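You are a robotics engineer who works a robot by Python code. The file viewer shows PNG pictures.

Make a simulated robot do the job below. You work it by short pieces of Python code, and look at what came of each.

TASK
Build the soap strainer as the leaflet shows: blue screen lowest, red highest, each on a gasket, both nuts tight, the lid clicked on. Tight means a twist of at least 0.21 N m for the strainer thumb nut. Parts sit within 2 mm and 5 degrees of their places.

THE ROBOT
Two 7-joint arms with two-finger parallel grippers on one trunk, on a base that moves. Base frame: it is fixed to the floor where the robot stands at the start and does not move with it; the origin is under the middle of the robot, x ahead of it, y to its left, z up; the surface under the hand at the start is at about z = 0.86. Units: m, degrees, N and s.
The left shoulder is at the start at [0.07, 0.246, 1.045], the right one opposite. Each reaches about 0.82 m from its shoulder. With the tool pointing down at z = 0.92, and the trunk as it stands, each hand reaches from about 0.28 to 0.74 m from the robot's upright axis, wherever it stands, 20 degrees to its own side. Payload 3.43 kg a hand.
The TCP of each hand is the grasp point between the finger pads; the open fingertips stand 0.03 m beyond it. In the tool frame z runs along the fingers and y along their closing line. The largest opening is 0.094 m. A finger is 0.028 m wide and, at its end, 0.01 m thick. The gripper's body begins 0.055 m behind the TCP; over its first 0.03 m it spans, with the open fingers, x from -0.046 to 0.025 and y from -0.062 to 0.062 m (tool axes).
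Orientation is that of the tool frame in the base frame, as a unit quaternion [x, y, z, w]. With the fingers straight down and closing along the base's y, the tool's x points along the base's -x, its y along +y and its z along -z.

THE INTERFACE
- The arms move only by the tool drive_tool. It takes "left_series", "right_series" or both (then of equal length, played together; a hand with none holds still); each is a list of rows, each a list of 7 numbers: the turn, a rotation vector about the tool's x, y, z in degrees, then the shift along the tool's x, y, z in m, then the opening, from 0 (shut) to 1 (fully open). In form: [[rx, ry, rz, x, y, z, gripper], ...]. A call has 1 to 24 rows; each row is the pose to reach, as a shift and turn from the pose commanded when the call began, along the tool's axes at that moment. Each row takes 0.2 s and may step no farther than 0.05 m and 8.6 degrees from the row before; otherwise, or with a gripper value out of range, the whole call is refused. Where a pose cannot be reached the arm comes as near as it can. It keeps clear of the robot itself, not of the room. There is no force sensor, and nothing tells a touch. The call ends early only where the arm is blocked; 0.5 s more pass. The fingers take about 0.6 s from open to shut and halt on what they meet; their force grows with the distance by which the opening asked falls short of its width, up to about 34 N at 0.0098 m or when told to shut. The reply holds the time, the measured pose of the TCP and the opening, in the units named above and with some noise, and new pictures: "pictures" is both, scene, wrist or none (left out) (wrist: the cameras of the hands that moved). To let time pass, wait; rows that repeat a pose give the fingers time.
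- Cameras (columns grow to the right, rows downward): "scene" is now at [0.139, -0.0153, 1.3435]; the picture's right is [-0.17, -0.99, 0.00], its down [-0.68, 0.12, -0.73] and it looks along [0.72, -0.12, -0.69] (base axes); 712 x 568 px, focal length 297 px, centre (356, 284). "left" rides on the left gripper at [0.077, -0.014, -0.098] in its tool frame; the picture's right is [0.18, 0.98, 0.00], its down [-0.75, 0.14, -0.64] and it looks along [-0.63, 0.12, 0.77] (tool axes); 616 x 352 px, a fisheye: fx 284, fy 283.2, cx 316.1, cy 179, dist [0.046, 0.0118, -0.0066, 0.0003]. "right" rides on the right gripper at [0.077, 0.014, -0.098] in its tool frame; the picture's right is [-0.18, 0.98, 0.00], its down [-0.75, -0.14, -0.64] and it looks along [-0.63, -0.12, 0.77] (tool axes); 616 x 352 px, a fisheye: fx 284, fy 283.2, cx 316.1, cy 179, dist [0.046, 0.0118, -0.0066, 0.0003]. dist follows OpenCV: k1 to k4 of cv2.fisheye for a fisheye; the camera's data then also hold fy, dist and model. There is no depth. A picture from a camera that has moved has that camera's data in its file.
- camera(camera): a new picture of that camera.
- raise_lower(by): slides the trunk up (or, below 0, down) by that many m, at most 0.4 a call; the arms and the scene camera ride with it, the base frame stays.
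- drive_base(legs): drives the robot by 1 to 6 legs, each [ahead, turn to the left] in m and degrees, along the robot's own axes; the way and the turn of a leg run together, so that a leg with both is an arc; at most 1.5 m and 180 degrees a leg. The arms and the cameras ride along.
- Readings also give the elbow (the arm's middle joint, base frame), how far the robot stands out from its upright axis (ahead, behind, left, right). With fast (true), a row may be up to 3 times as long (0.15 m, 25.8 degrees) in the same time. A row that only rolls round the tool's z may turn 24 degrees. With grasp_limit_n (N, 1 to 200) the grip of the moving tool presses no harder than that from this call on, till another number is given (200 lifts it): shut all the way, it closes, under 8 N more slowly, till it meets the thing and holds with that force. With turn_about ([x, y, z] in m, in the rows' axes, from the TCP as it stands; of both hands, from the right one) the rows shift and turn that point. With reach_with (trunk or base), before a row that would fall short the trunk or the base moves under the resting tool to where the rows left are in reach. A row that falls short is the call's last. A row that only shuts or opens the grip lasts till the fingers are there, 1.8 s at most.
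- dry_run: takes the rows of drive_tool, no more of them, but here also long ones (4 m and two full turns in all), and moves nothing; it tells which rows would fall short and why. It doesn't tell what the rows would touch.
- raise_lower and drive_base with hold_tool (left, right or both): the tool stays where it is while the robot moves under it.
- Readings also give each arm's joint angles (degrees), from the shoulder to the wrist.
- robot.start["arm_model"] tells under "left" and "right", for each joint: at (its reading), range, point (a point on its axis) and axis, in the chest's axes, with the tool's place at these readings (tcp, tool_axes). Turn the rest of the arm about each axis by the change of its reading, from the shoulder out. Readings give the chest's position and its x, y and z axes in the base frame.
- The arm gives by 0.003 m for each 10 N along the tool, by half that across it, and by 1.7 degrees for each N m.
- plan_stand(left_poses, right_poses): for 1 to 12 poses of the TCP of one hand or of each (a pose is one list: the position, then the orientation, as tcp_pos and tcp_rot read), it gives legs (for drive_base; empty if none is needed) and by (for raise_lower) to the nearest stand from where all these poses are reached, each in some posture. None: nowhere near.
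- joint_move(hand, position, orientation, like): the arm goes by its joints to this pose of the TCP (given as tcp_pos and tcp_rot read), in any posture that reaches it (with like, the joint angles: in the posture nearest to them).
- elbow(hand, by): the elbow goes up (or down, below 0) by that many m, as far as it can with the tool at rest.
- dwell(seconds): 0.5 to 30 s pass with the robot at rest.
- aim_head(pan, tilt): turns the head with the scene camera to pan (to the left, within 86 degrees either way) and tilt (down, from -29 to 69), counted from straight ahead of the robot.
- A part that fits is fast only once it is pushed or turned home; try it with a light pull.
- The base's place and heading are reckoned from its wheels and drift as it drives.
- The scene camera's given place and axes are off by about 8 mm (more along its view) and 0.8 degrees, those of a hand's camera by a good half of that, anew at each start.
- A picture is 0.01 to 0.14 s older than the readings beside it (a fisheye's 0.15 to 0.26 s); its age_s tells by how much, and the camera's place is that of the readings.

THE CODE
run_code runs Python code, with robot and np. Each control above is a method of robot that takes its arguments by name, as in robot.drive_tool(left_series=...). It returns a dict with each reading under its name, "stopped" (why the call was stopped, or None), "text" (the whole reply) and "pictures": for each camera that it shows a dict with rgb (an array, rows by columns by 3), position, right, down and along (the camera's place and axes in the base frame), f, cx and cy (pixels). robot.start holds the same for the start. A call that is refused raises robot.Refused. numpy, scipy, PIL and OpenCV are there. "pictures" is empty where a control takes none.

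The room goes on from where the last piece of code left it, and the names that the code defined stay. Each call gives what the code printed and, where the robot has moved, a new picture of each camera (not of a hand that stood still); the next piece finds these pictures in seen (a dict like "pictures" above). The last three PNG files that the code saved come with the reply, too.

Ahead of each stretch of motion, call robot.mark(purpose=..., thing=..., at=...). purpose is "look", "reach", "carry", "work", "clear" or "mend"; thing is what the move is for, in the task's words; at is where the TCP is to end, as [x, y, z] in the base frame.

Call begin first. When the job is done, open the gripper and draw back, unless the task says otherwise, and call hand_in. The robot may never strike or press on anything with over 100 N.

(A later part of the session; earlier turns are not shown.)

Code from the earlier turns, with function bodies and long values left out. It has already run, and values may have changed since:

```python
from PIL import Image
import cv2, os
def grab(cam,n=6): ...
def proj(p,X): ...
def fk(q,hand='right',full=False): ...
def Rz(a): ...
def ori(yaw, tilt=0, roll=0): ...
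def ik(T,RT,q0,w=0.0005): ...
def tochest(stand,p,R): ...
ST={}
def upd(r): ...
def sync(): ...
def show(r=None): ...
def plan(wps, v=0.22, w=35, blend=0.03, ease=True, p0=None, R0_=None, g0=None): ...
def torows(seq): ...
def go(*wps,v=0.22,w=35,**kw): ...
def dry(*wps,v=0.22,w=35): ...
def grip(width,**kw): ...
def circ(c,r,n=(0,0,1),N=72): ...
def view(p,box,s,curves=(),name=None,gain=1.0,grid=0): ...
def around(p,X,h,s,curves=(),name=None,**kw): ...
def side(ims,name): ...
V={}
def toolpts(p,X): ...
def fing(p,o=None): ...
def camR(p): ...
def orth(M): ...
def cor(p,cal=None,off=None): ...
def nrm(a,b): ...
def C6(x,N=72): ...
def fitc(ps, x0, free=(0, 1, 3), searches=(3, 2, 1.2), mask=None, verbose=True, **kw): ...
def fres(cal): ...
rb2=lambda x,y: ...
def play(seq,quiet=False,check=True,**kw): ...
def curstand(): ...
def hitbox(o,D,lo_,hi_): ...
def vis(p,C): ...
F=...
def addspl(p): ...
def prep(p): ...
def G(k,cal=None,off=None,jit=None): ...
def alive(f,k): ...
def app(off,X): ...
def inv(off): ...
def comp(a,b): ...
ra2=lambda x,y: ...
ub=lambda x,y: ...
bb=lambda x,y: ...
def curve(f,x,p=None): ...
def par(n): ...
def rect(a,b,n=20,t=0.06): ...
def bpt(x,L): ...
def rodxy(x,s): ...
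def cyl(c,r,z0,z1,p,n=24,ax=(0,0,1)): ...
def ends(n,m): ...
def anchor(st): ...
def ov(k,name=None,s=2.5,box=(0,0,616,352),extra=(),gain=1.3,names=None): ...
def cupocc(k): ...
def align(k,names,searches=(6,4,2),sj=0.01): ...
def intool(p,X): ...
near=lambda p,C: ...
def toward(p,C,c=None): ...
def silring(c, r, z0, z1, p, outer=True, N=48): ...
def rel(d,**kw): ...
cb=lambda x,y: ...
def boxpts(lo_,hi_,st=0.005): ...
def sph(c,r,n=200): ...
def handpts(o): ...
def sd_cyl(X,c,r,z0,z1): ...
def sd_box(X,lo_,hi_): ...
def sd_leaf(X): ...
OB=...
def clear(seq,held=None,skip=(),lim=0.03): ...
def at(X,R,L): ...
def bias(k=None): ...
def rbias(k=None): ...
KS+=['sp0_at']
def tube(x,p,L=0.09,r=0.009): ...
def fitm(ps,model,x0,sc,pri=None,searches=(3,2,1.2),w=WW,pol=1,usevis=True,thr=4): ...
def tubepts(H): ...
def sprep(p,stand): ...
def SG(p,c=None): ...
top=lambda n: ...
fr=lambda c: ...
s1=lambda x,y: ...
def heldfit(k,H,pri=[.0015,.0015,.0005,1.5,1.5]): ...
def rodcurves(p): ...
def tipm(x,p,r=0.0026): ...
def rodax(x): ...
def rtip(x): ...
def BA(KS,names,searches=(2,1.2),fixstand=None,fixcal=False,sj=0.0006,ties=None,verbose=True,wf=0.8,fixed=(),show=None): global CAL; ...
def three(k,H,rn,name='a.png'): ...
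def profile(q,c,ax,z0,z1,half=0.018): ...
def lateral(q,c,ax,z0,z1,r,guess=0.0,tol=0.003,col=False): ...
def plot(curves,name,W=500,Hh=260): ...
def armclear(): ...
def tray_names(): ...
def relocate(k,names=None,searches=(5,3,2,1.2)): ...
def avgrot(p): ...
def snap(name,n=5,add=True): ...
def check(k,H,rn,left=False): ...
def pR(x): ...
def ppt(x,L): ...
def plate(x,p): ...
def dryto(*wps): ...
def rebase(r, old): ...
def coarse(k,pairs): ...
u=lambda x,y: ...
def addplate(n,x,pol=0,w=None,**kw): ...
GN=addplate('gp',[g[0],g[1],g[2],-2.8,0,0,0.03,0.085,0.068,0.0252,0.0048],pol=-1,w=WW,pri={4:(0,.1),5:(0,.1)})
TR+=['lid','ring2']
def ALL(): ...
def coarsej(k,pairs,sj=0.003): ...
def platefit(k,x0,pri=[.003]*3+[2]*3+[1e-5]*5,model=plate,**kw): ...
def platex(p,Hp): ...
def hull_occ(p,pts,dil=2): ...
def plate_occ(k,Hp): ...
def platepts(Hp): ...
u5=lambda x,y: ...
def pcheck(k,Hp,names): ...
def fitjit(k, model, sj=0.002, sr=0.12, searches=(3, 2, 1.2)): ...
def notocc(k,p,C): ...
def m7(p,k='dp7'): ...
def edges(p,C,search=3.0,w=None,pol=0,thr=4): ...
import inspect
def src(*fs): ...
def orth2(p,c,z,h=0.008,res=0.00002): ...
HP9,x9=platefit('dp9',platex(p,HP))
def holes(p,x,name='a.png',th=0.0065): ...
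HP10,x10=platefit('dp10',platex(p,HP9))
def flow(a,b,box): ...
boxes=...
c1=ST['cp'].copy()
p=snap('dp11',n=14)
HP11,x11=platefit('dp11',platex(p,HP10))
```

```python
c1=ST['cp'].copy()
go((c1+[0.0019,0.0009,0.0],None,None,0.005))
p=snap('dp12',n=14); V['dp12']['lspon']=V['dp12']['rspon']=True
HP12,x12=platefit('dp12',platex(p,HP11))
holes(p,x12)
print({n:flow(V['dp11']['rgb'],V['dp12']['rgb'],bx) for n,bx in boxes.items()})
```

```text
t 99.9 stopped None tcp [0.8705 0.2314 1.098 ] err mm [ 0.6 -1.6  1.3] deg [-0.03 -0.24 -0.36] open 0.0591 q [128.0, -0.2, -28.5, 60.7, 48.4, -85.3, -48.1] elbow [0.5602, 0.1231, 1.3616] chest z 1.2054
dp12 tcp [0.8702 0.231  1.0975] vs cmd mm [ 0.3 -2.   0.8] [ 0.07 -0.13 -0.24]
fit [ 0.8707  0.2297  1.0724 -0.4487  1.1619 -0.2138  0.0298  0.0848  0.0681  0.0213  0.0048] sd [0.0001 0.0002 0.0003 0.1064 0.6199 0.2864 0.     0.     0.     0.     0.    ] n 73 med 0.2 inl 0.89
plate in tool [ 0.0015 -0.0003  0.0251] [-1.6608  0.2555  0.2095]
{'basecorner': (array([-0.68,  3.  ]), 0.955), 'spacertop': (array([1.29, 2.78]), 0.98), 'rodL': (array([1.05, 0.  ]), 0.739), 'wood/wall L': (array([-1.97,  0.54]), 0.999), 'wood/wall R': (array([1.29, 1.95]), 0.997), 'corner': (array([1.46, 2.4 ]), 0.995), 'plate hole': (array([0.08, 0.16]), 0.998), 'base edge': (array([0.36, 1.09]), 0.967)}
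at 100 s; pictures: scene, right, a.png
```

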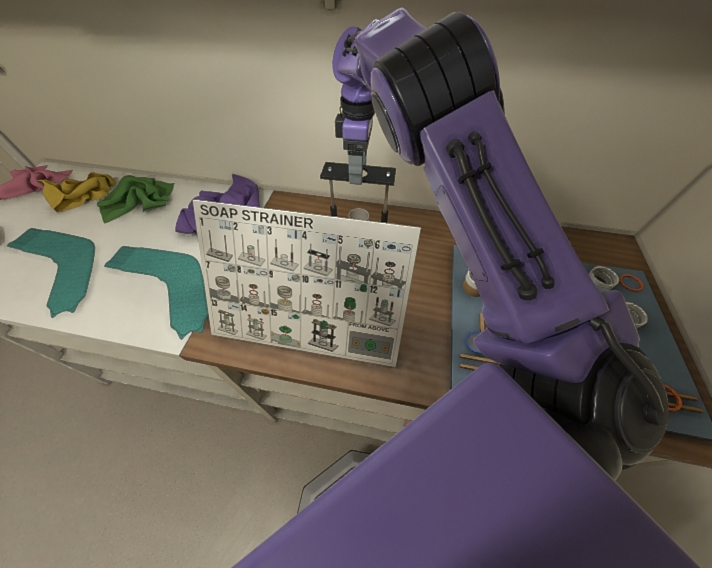

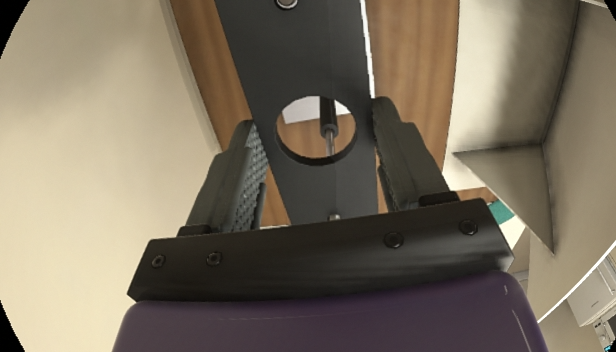

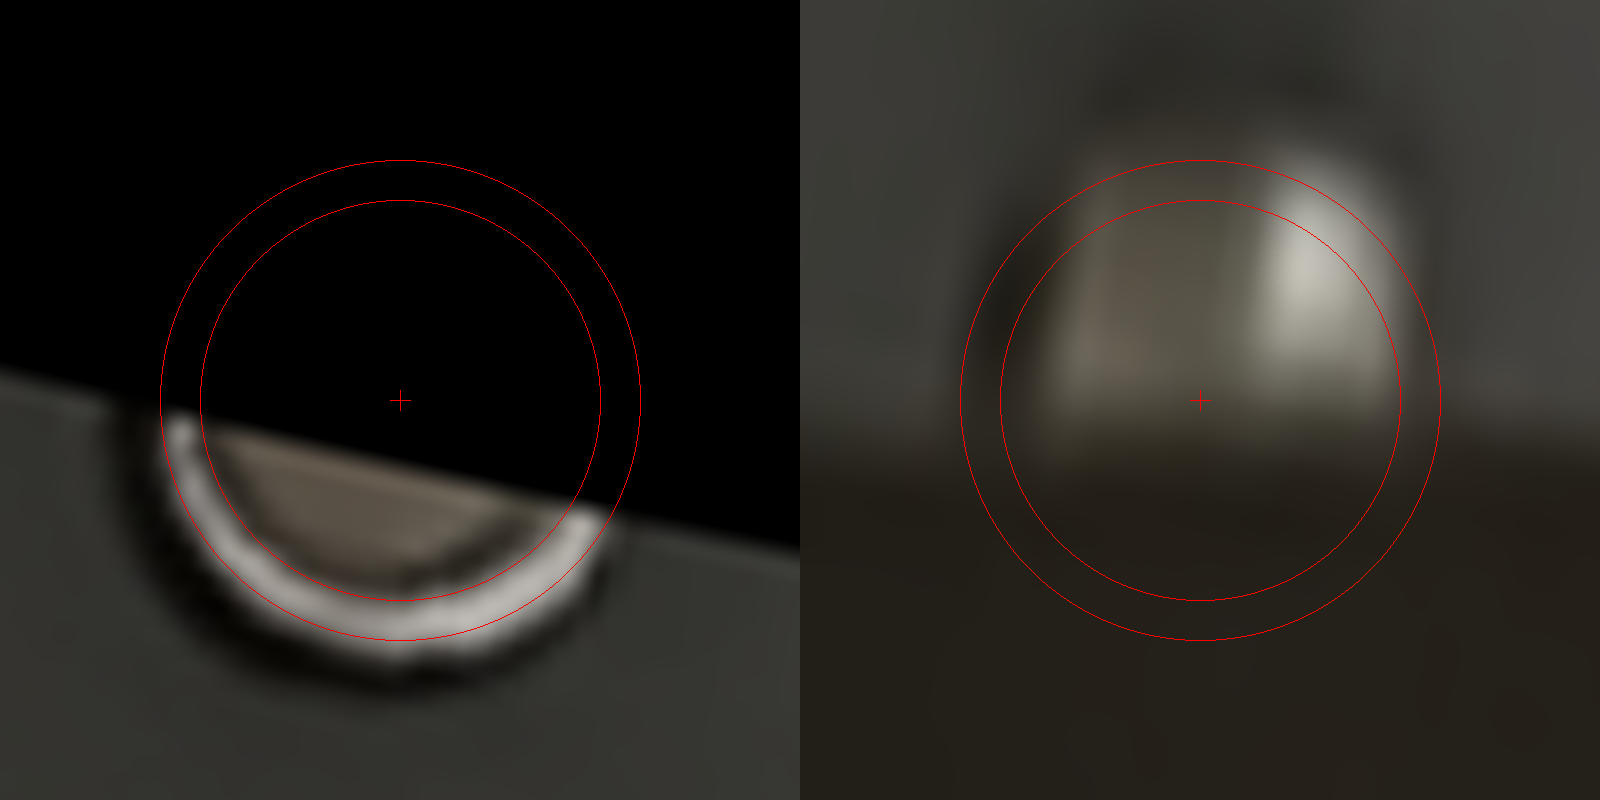

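```python
robot.mark(purpose='carry',thing='dark plate',at=[0.870,0.233,0.993])
c1=ST['cp'].copy()
seq=plan([(c1+[-0.0003,0,-0.1005],None,None,0.08)])
clear(seq,held=platepts(HP12),skip=('lsp','rsp'))
play(seq,grasp_limit_n=20)
p=snap('dp13',n=10); V['dp13']['lspon']=V['dp13']['rspon']=True
HP13,x13=platefit('dp13',platex(p,HP12))
view(p,(0,0,616,352),2.5,[c for c,*_ in plate(x13,0)],'a.png',gain=1.3)
```

```text
rows 8 clearances mm [(9, 'rodR', 'held', 7), (14, 'rodL', 'body', 7), (16, 'rodL', 'held', 7), (16, 'rodR', 'cam', 7), (23, 'stack', 'held', 7), (26, 'stack', 'fingers', 7)]
t 101.8 stopped None tcp [0.8701 0.2308 0.9983] err mm [ 0.5 -2.2  2.1] deg [-0.03 -0.24 -0.36] open 0.0592 q [119.0, -0.3, -27.9, 63.3, 48.2, -72.1, -55.3] elbow [0.5766, 0.1378, 1.3235] chest z 1.2052
dp13 tcp [0.8703 0.2316 0.998 ] vs cmd mm [ 0.7 -1.4  1.8] [ 0.17 -0.03 -0.29]
fit [ 0.8707  0.2304  0.9728 -0.5232  1.1224 -0.2048  0.0298  0.0848  0.0681  0.0213  0.0048] sd [0.0001 0.0002 0.0003 0.1067 0.5746 0.3089 0.     0.     0.     0.     0.    ] n 71 med 0.19 inl 0.93
plate in tool [ 0.0014 -0.0003  0.0252] [-1.5625  0.3258  0.252 ]
at 102 s; pictures: scene, right, a.png
```

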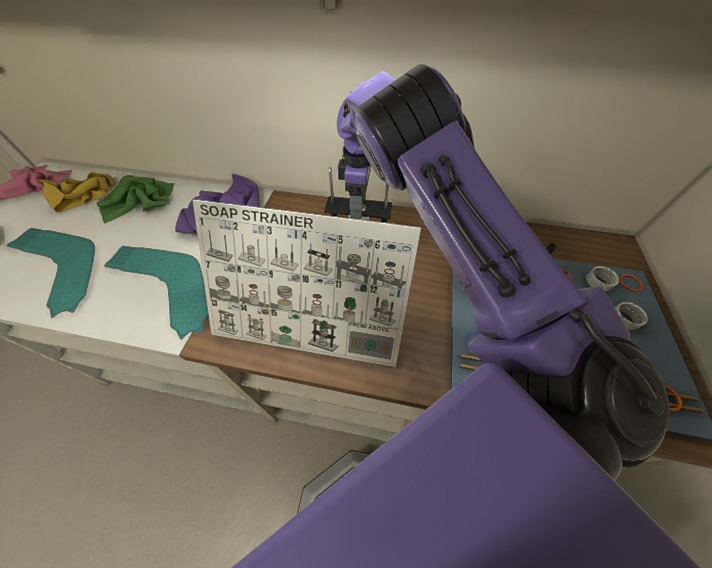

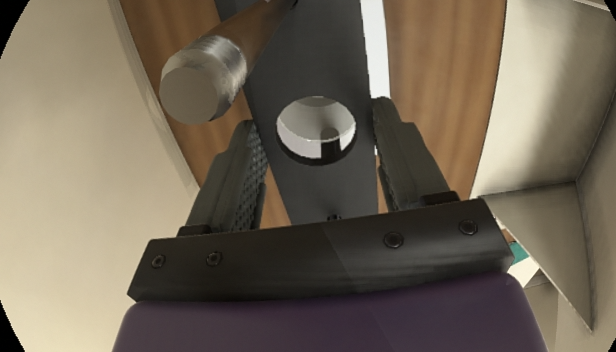

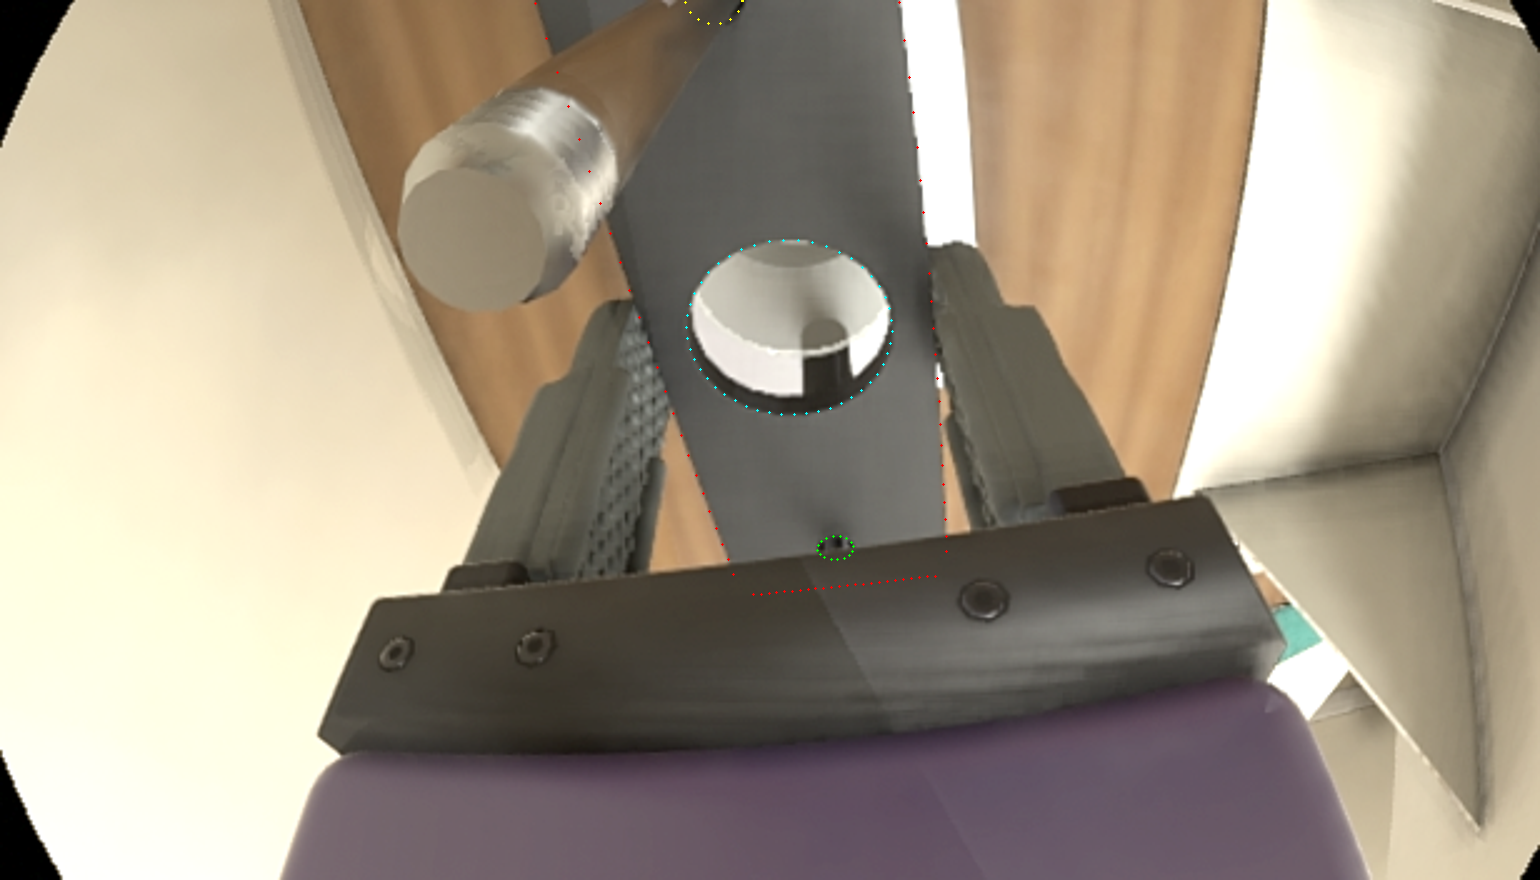

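```python
c1=ST['cp'].copy()
go((c1+[0,0,-0.006],None,None,0.03))
p=snap('dp14',n=8); V['dp14']['lspon']=V['dp14']['rspon']=True
HP14,x14=platefit('dp14',platex(p,HP13))
print(ST['p']-ST['cp'])
```

```text
t 102.7 stopped None tcp [0.8706 0.2311 0.9977] err mm [ 1.  -1.9  7.5] deg [-0.11 -0.48 -0.37] open 0.0592 q [118.6, -0.4, -27.9, 63.1, 48.0, -71.8, -55.2] elbow [0.5739, 0.1397, 1.3204] chest z 1.2053
dp14 tcp [0.8701 0.2316 0.9971] vs cmd mm [ 0.5 -1.4  7. ] [-0.09 -0.3  -0.32]
fit [ 0.8706  0.2302  0.972  -0.5316  0.8052  0.0291  0.0298  0.0848  0.0681  0.0213  0.0048] sd [0.0001 0.0002 0.0003 0.1075 0.5732 0.3133 0.     0.     0.     0.     0.    ] n 69 med 0.2 inl 0.96
plate in tool [ 0.0015 -0.0003  0.0251] [-1.5035  0.371   0.2385]
[ 0.001  -0.0019  0.0075]
at 103 s; pictures: scene
```

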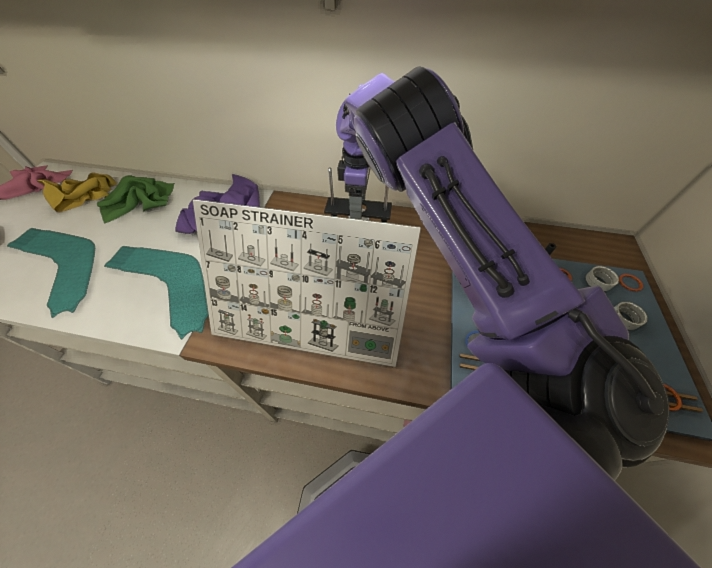

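```python
p=G('dp14')
tip=rtip(F['rodR']['x'])
ex=[circ(tip,0.0027,N=40),circ(tip-[0,0,0.0013],0.0034,N=40),circ(tip-[0,0,0.006],0.004,N=40)]
ov('dp14','a.png',4,(140,0,420,240),extra=ex+[c for c,*_ in plate(x14,0)],names=['base','cupt','lsp','lspb','rodR','rodL','seat'])
Lc=sprep(grab('left',12),ST['stand']); view(Lc,(0,0,130,110),9,[],'b.png',gain=1.3)
S=SG(sprep(grab('scene',12),ST['stand'])); view(S,(310,150,415,230),13,[c for c,*_ in plate(x14,0)]+[circ(rtip(F[n]['x']),0.0027,N=16) for n in('rodR','rodL')],'c.png',gain=1.3)
print(F['dp']['x'],F['gp']['x'])
```

```text
[  0.4937  -0.1577   0.8832  -3.128  -11.402    0.7272   0.03     0.0849   0.0682   0.0214   0.0048] [ 0.7031 -0.2745  0.8783 -3.2362 -0.0151 -0.0178  0.0299  0.0849  0.0679  0.0251  0.0047]
at 103 s; pictures: a.png, b.png, c.png
```

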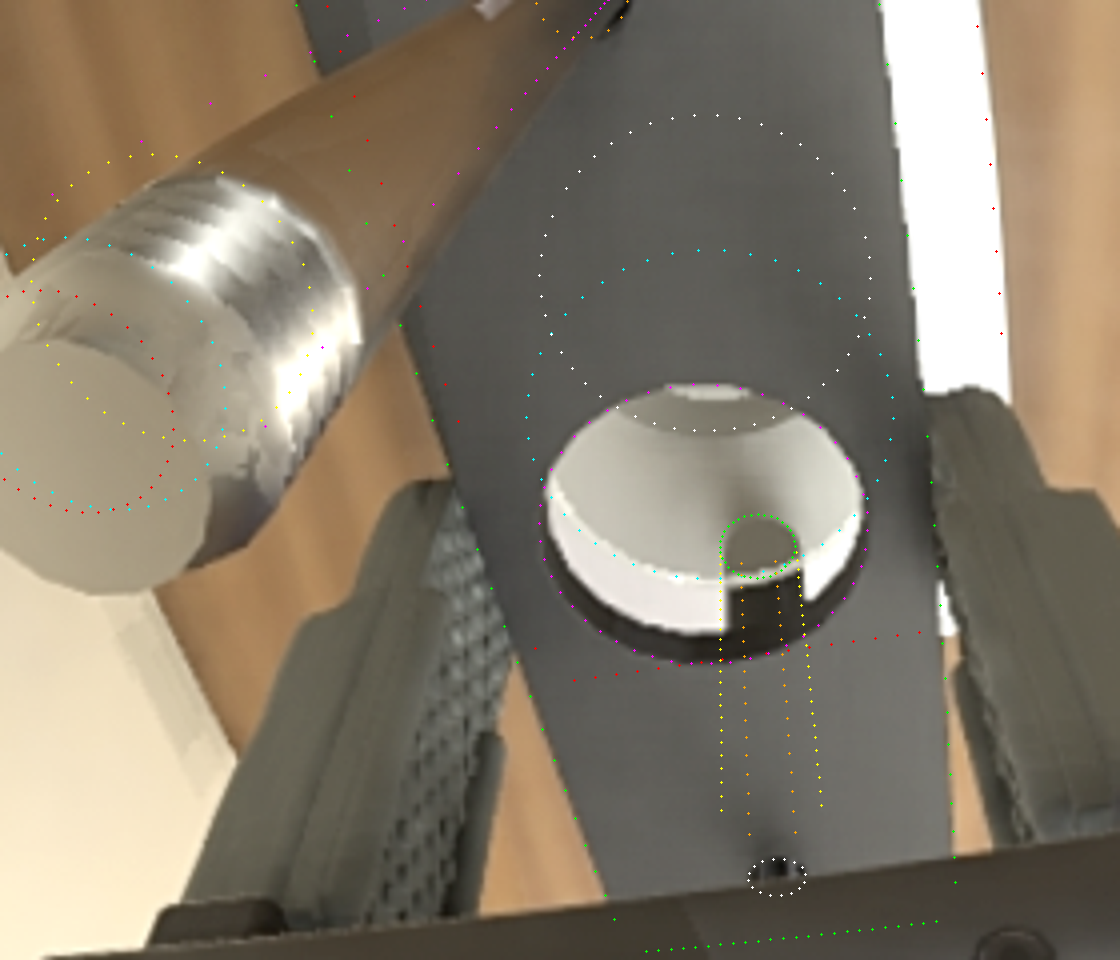

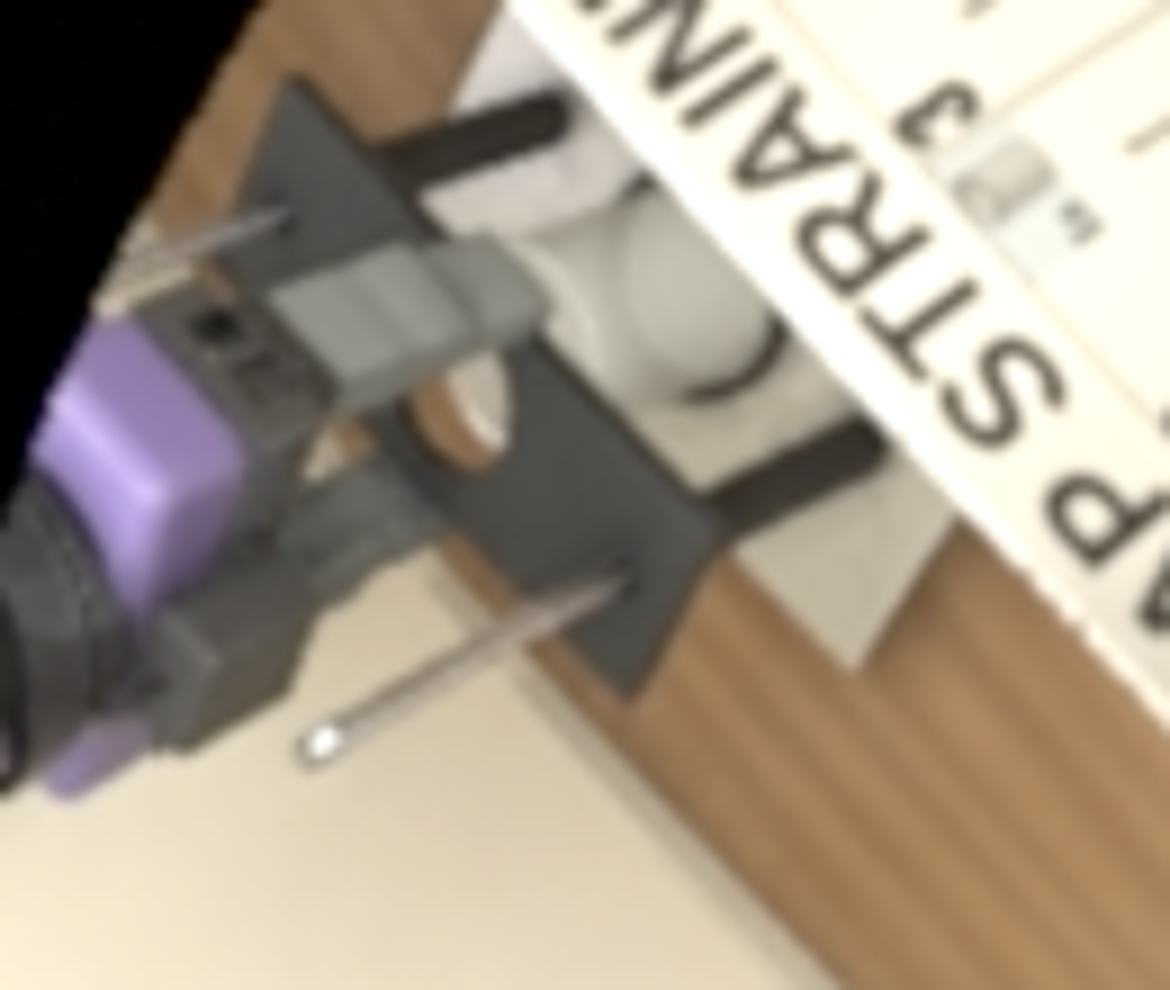

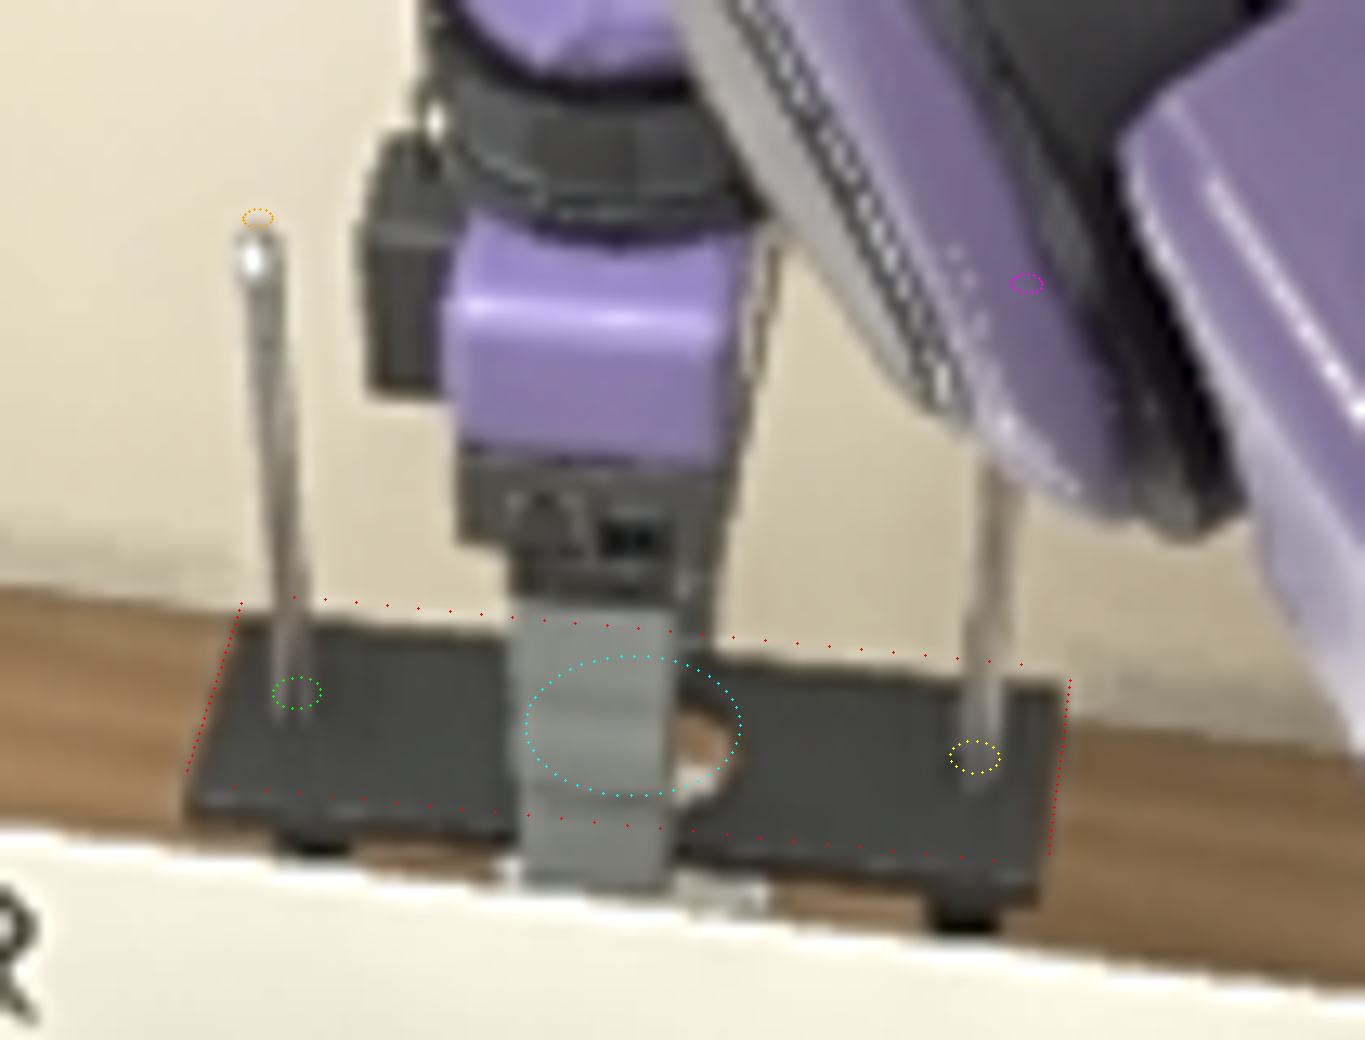

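```python
def gallery(X,name='a.png',rad=0.05,maxn=8,size=400,ks=None,curves=None,dmax=0.45,gain=1.1):
    L=[]
    for k in (ks or V):
        p=G(k); uv=proj(p,np.array(X)); d=np.array(X)-p['position']
        if 20<uv[0]<596 and 15<uv[1]<330 and d@p['along']>0 and np.linalg.norm(d)<dmax and vis(p,np.array(X)[None])[0]:
            L.append((np.linalg.norm(d),k,np.degrees(np.arcsin(-d[2]/np.linalg.norm(d)))))
    L.sort(); L=L[:maxn]; print([(k,round(d,3),round(e)) for d,k,e in L]); ims=[]
    for d,k,e in L:
        h=int(rad/d*284); p=G(k); ims.append(around(p,np.array(X),h,size/(2*h),curves(p) if curves else [],gain=gain).resize((size,size)))
    nc=min(4,len(ims)); o=Image.new('RGB',(size*nc,size*((len(ims)+nc-1)//nc)))
    for i,im in enumerate(ims): o.paste(im,(size*(i%nc),size*(i//nc)))
    o.save(name); return [k for d,k,e in L]
print({n:F[n]['x'].round(4) for n in TR})
gallery(F['fun']['x'][:3]-[0,0,0.015],'a.png')
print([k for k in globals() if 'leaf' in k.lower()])
```

```text
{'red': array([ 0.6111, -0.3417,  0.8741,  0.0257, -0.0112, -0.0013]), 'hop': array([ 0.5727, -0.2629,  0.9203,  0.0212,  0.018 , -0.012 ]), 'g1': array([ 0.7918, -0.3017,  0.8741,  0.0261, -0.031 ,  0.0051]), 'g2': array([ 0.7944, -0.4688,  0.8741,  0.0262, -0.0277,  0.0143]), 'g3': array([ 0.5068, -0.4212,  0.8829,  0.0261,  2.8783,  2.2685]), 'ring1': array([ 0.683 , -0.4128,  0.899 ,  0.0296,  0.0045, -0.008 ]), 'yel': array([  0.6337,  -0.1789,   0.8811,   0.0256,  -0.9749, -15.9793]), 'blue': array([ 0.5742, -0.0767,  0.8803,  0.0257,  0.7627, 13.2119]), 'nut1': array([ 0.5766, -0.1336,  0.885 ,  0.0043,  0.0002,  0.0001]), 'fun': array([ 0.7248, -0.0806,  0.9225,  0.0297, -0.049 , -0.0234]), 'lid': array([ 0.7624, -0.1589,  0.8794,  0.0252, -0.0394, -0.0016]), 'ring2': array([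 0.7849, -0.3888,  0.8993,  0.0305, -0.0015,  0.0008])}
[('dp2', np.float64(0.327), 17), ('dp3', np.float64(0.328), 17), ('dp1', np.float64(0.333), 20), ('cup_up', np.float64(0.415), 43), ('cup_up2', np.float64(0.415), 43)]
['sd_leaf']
at 103 s; pictures: a.png
```

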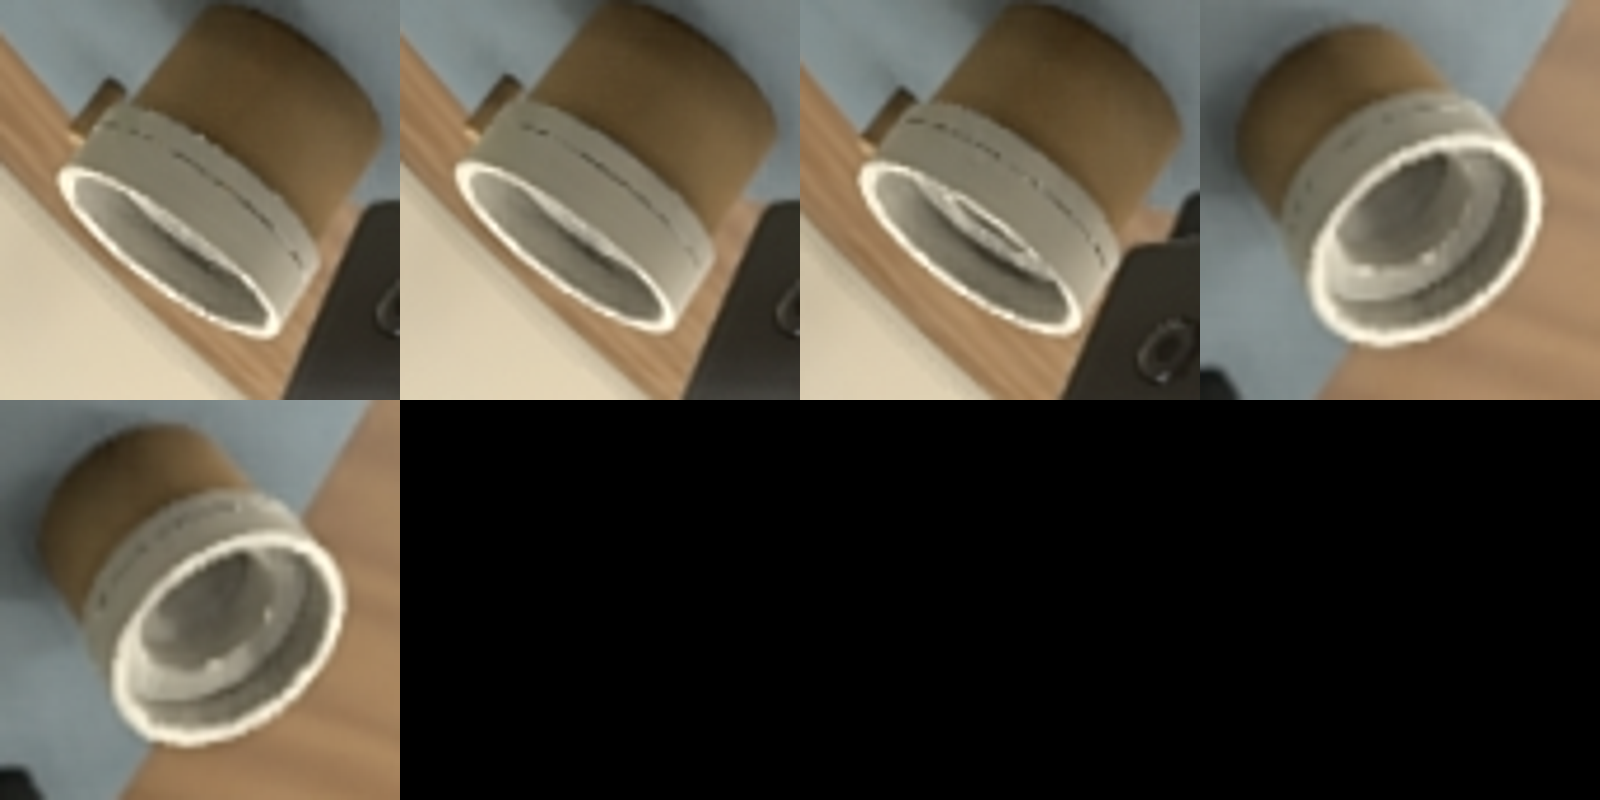

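```python
import os
print(os.getcwd(),[(f,os.path.getsize(f)) for f in os.listdir('.') if f.endswith('.png')])
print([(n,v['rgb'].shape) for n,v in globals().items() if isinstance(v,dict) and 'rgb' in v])
S=grab('scene',24)
view(S,(190,195,430,370),6.5,[],'a.png')
```

```text
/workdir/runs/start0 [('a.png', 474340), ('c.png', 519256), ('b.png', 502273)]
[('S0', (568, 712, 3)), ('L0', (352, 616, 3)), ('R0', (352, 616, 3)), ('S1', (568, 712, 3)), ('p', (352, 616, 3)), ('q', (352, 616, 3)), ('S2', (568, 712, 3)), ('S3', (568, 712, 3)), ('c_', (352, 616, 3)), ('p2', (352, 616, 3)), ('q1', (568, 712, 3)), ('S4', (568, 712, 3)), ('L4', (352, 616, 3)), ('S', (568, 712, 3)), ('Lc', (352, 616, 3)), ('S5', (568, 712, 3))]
at 103 s; pictures: a.png
```

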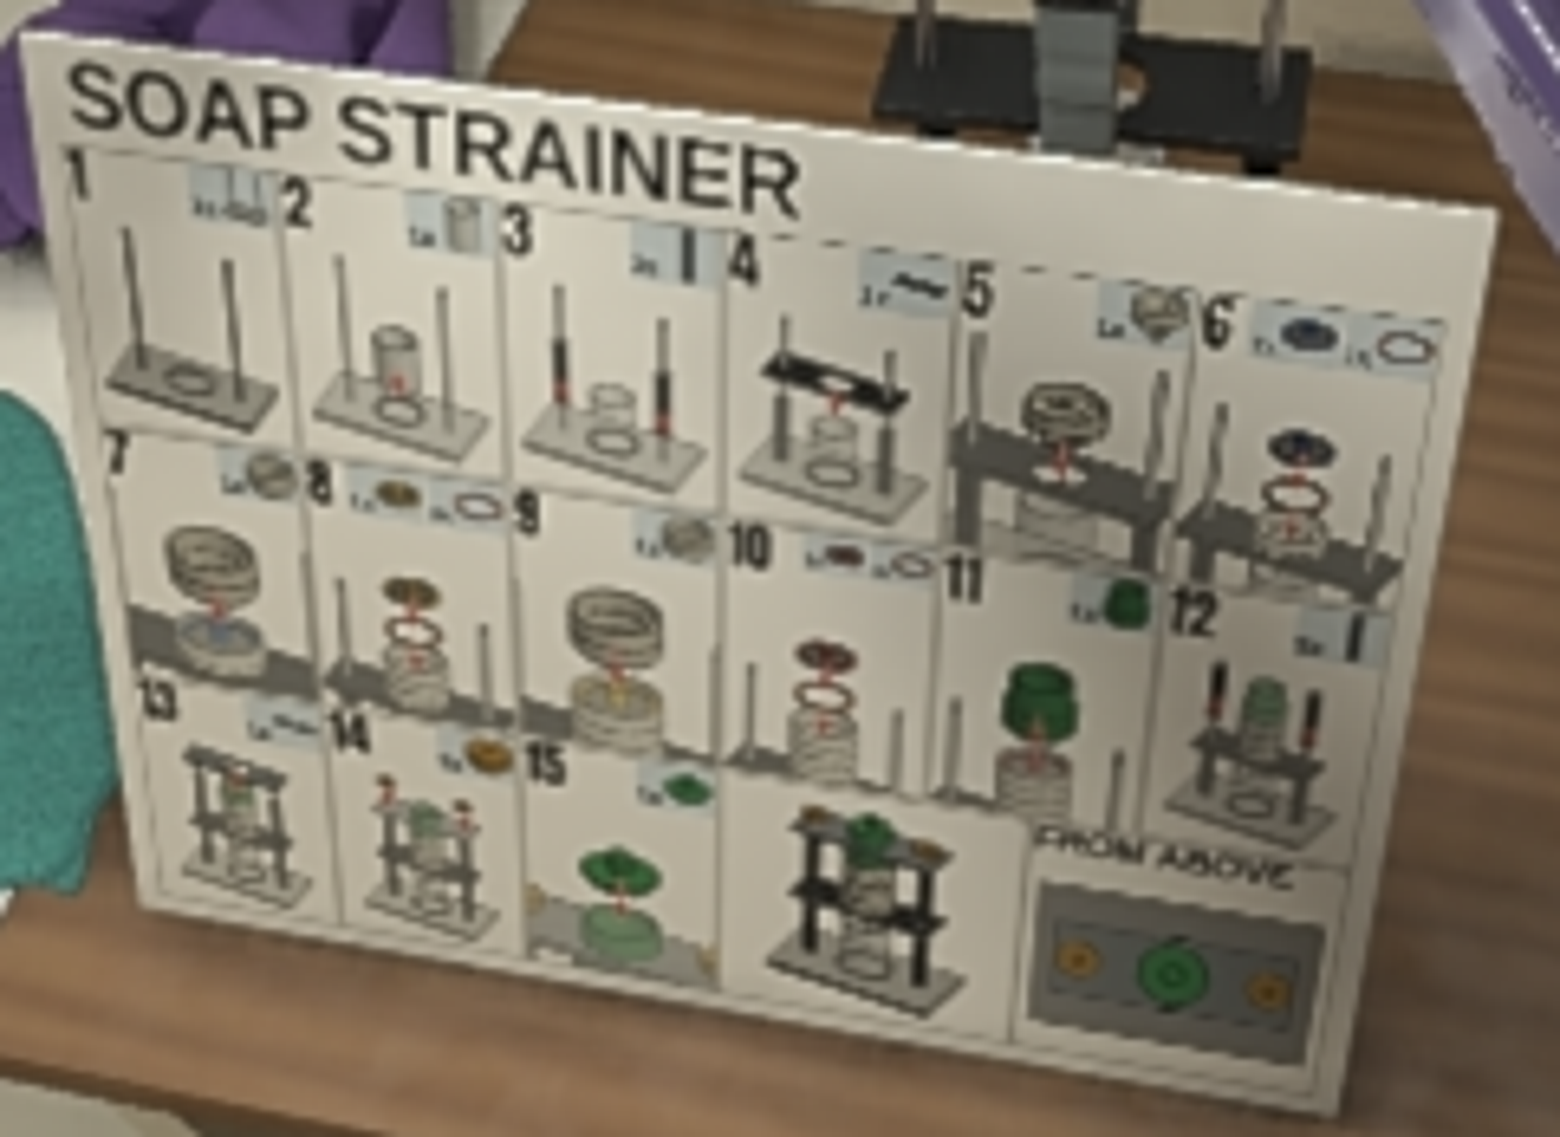

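```python
print(ST['sr'],ST['sz']); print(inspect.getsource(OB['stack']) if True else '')
OB['mid']=lambda X:sd_box(X,[0.8406,0.144,0.9617],[0.9006,0.314,0.9697])
robot.mark(purpose='clear',thing='dark plate',at=[0.8696,0.233,1.125])
c1=ST['cp'].copy()
play([(c1+[0,0,0.004],ST['cR'],ST['g']),(c1+[0,0,0.005],ST['cR'],0.078/0.094),(c1+[0,0,0.005],ST['cR'],0.078/0.094)])
p=snap('dp_rel',n=8); V['dp_rel']['lspon']=V['dp_rel']['rspon']=True
fx=F['fun']['x']
c1=ST['cp'].copy()
top_=np.array([c1[0],c1[1],1.125])
look=np.array([fx[0],fx[1],fx[2]+0.018+0.05])
seq=plan([(top_,None,None),([0.83,0.10,1.125],ori(80),0.08),([0.76,-0.03,1.06],ori(70),0.08),(look,ori(70),0.08)])
clear(seq,skip=('mid','stack'))
print(robot.dry_run(right_series=torows(seq))['text'])
```

```text
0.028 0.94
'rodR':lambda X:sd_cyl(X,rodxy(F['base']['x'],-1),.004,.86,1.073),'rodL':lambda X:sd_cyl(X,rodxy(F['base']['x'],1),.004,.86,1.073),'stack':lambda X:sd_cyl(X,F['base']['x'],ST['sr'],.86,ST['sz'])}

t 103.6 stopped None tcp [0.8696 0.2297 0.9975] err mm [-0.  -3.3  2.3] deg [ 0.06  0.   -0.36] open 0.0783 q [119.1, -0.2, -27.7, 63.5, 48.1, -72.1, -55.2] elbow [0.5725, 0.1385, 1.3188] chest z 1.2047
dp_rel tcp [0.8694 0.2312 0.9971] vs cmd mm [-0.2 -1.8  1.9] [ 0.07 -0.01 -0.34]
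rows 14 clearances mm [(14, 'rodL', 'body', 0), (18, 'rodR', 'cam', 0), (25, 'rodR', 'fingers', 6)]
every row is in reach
at 104 s; pictures: scene, right
```

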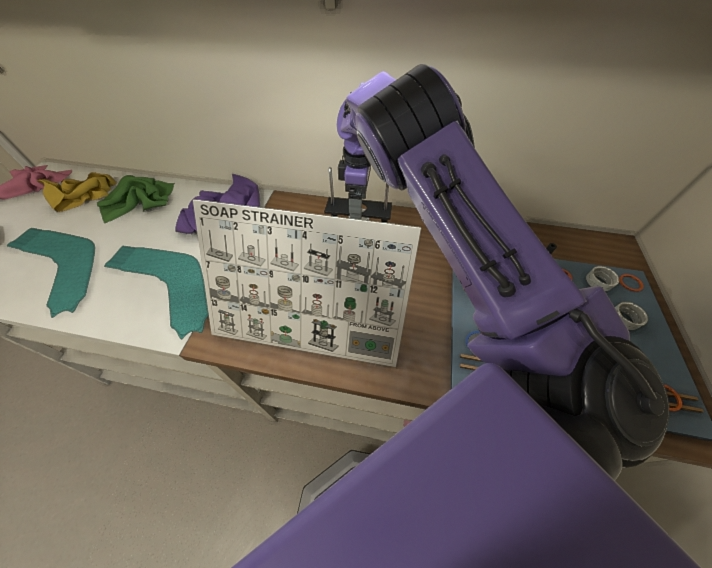

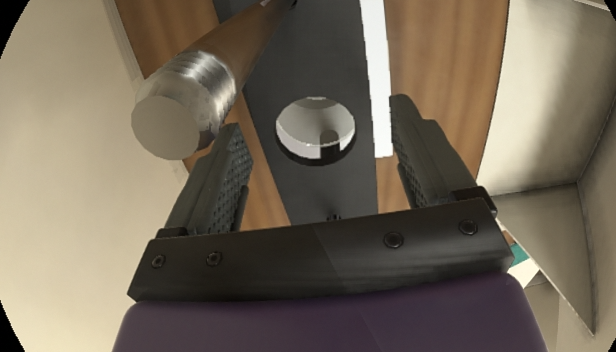

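```python
robot.mark(purpose='reach',thing='funnel',at=[fx[0],fx[1],fx[2]+0.018])
play(seq)
p=snap('fun0',n=8)
ov('fun0','a.png',2.5,names=[n for n in tray_names()+GN+['sp2','sp3'] if alive(F[n],'fun0')])
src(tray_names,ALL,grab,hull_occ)
```

```text
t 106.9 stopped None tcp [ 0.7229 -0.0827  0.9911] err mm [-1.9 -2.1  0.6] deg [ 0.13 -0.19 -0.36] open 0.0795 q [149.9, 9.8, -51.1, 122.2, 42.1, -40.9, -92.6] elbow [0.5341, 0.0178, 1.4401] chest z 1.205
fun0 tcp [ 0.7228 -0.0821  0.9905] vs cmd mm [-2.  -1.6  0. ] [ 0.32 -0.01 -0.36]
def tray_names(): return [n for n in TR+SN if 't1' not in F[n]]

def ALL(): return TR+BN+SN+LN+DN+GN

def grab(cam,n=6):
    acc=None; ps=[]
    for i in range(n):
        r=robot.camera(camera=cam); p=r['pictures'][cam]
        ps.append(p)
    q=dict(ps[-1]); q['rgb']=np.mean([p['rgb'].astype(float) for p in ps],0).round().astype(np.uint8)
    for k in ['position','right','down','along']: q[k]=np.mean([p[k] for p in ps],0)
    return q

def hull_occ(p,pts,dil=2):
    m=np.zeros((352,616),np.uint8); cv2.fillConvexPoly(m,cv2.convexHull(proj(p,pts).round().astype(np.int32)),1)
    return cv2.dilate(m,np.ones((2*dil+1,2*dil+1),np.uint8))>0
at 107 s; pictures: scene, right, a.png
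```

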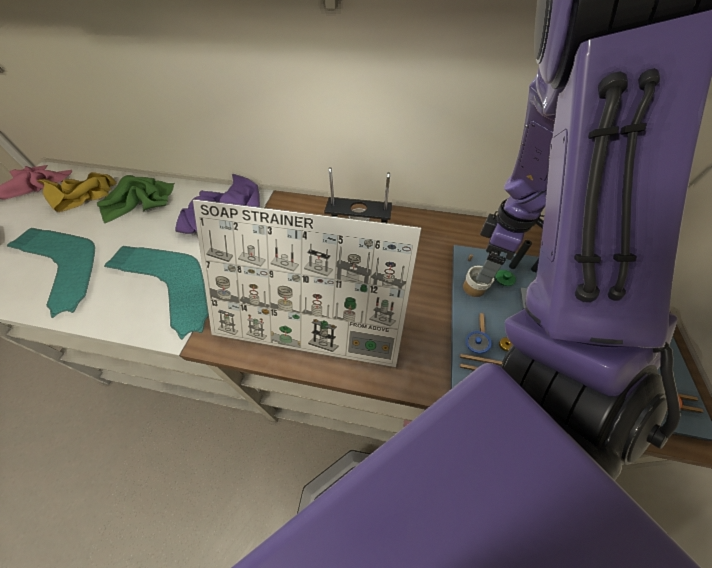

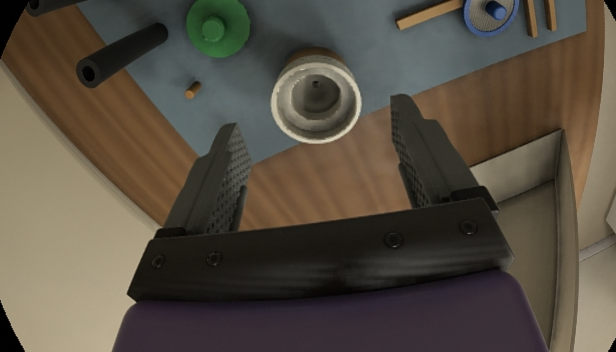

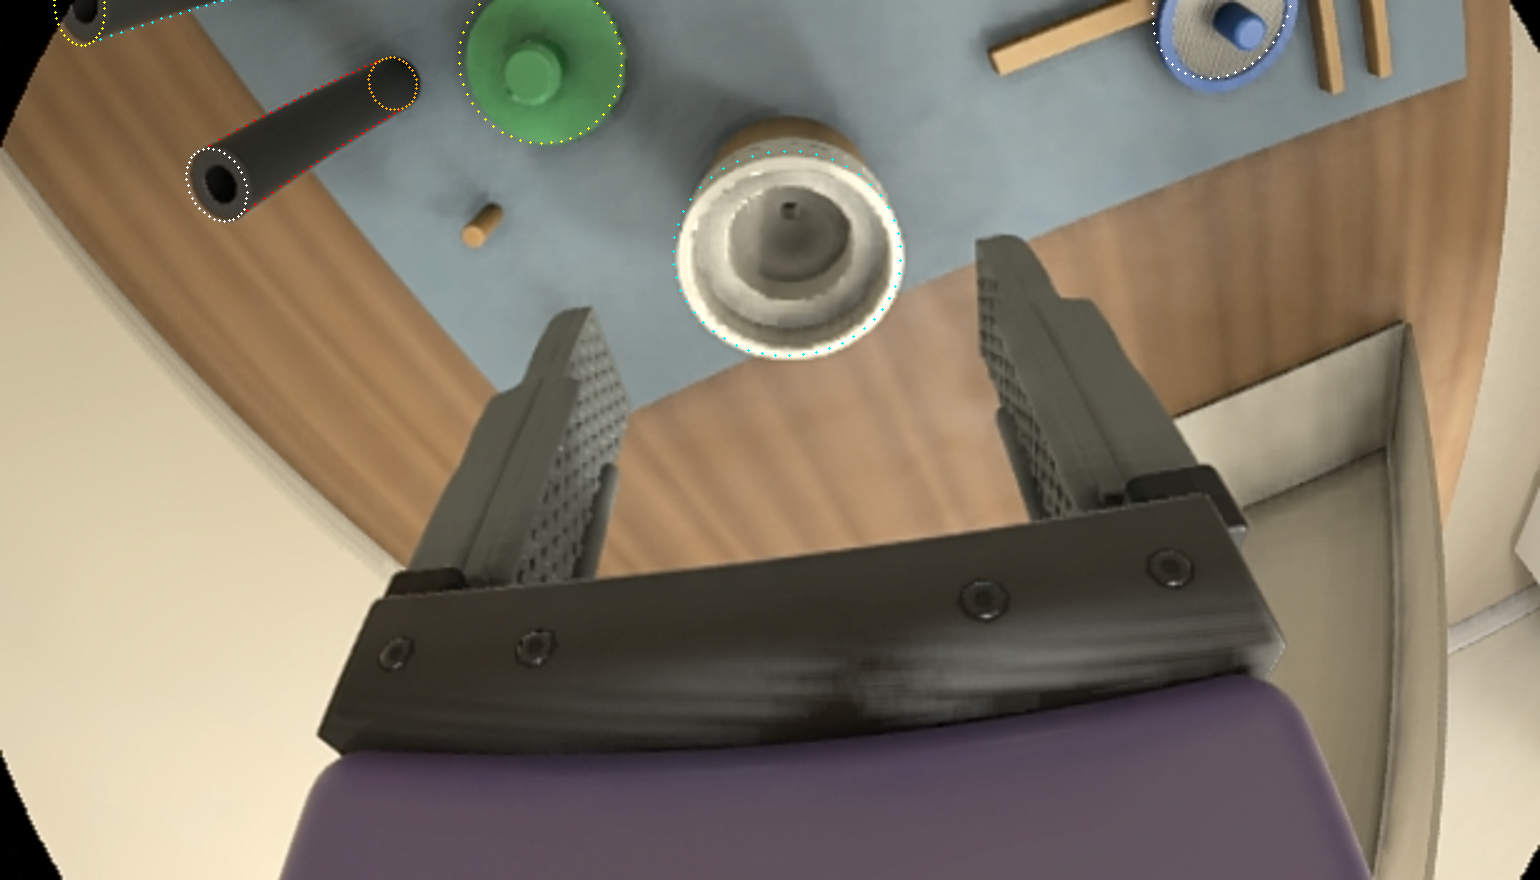

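```python
for n in('dp8','dp9','dp10','dp11','dp12','dp13','dp14','dp_rel'):
    if n in KS: KS.remove(n)
print({n:{a:b for a,b in F[n].items() if a not in('x','fn','mask')} for n in('fun','lid','blue','g1','ring1','yel','hop','red')})
align('fun0',['sp2','sp2b','sp2t','sp3','sp3t','lid','fun'],searches=(4,3,2,1.2),sj=0.002)
p=G('fun0')
fx=F['fun']['x']
ims=[around(p,fx[:3]-[0,0,0.008],60,7,[C6(fx),circ(fx[:3],0.0265),circ(fx[:3]-[0,0,0.013],0.0265),circ(fx[:3]-[0,0,0.013],0.018),circ(fx[:3]-[0,0,0.018],0.03)],gain=0.9),view(p,(445,0,545,60),8,[C6(F['blue']['x'])],gain=1.1)]
side(ims,'a.png')
```

```text
{'fun': {'w': [0.33, 0.34, 0.33], 'pol': -1, 'pri': {4: (0, 0.1), 5: (0, 0.1)}}, 'lid': {'w': [0.5, -1, 0.7], 'pol': 1, 'pri': {4: (0, 0.1), 5: (0, 0.1)}}, 'blue': {'w': [0.7, 0.2, -0.9], 'pol': 1}, 'g1': {'w': [-1, 0.3, 0.7], 'pol': 1, 'pri': {4: (0, 0.1), 5: (0, 0.1)}}, 'ring1': {'w': [0.33, 0.34, 0.33], 'pol': -1, 'pri': {4: (0, 0.1), 5: (0, 0.1)}}, 'yel': {'w': [-0.5, -0.4, 0.9], 'pol': 1}, 'hop': {'w': [0.33, 0.34, 0.33], 'pol': 1, 'pri': {4: (0, 0.1), 5: (0, 0.1)}}, 'red': {'w': [-1, 0.5, 0.5], 'pol': 1, 'pri': {4: (0, 0.1), 5: (0, 0.1)}}}
align fun0 [ 0.6 -0.6 -0.2] [('sp2', 44, 0.07), ('sp2b', 17, 0.17), ('sp2t', 16, 0.09), ('lid', 35, 0.37), ('fun', 39, 0.56)]
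at 107 s; pictures: a.png
```

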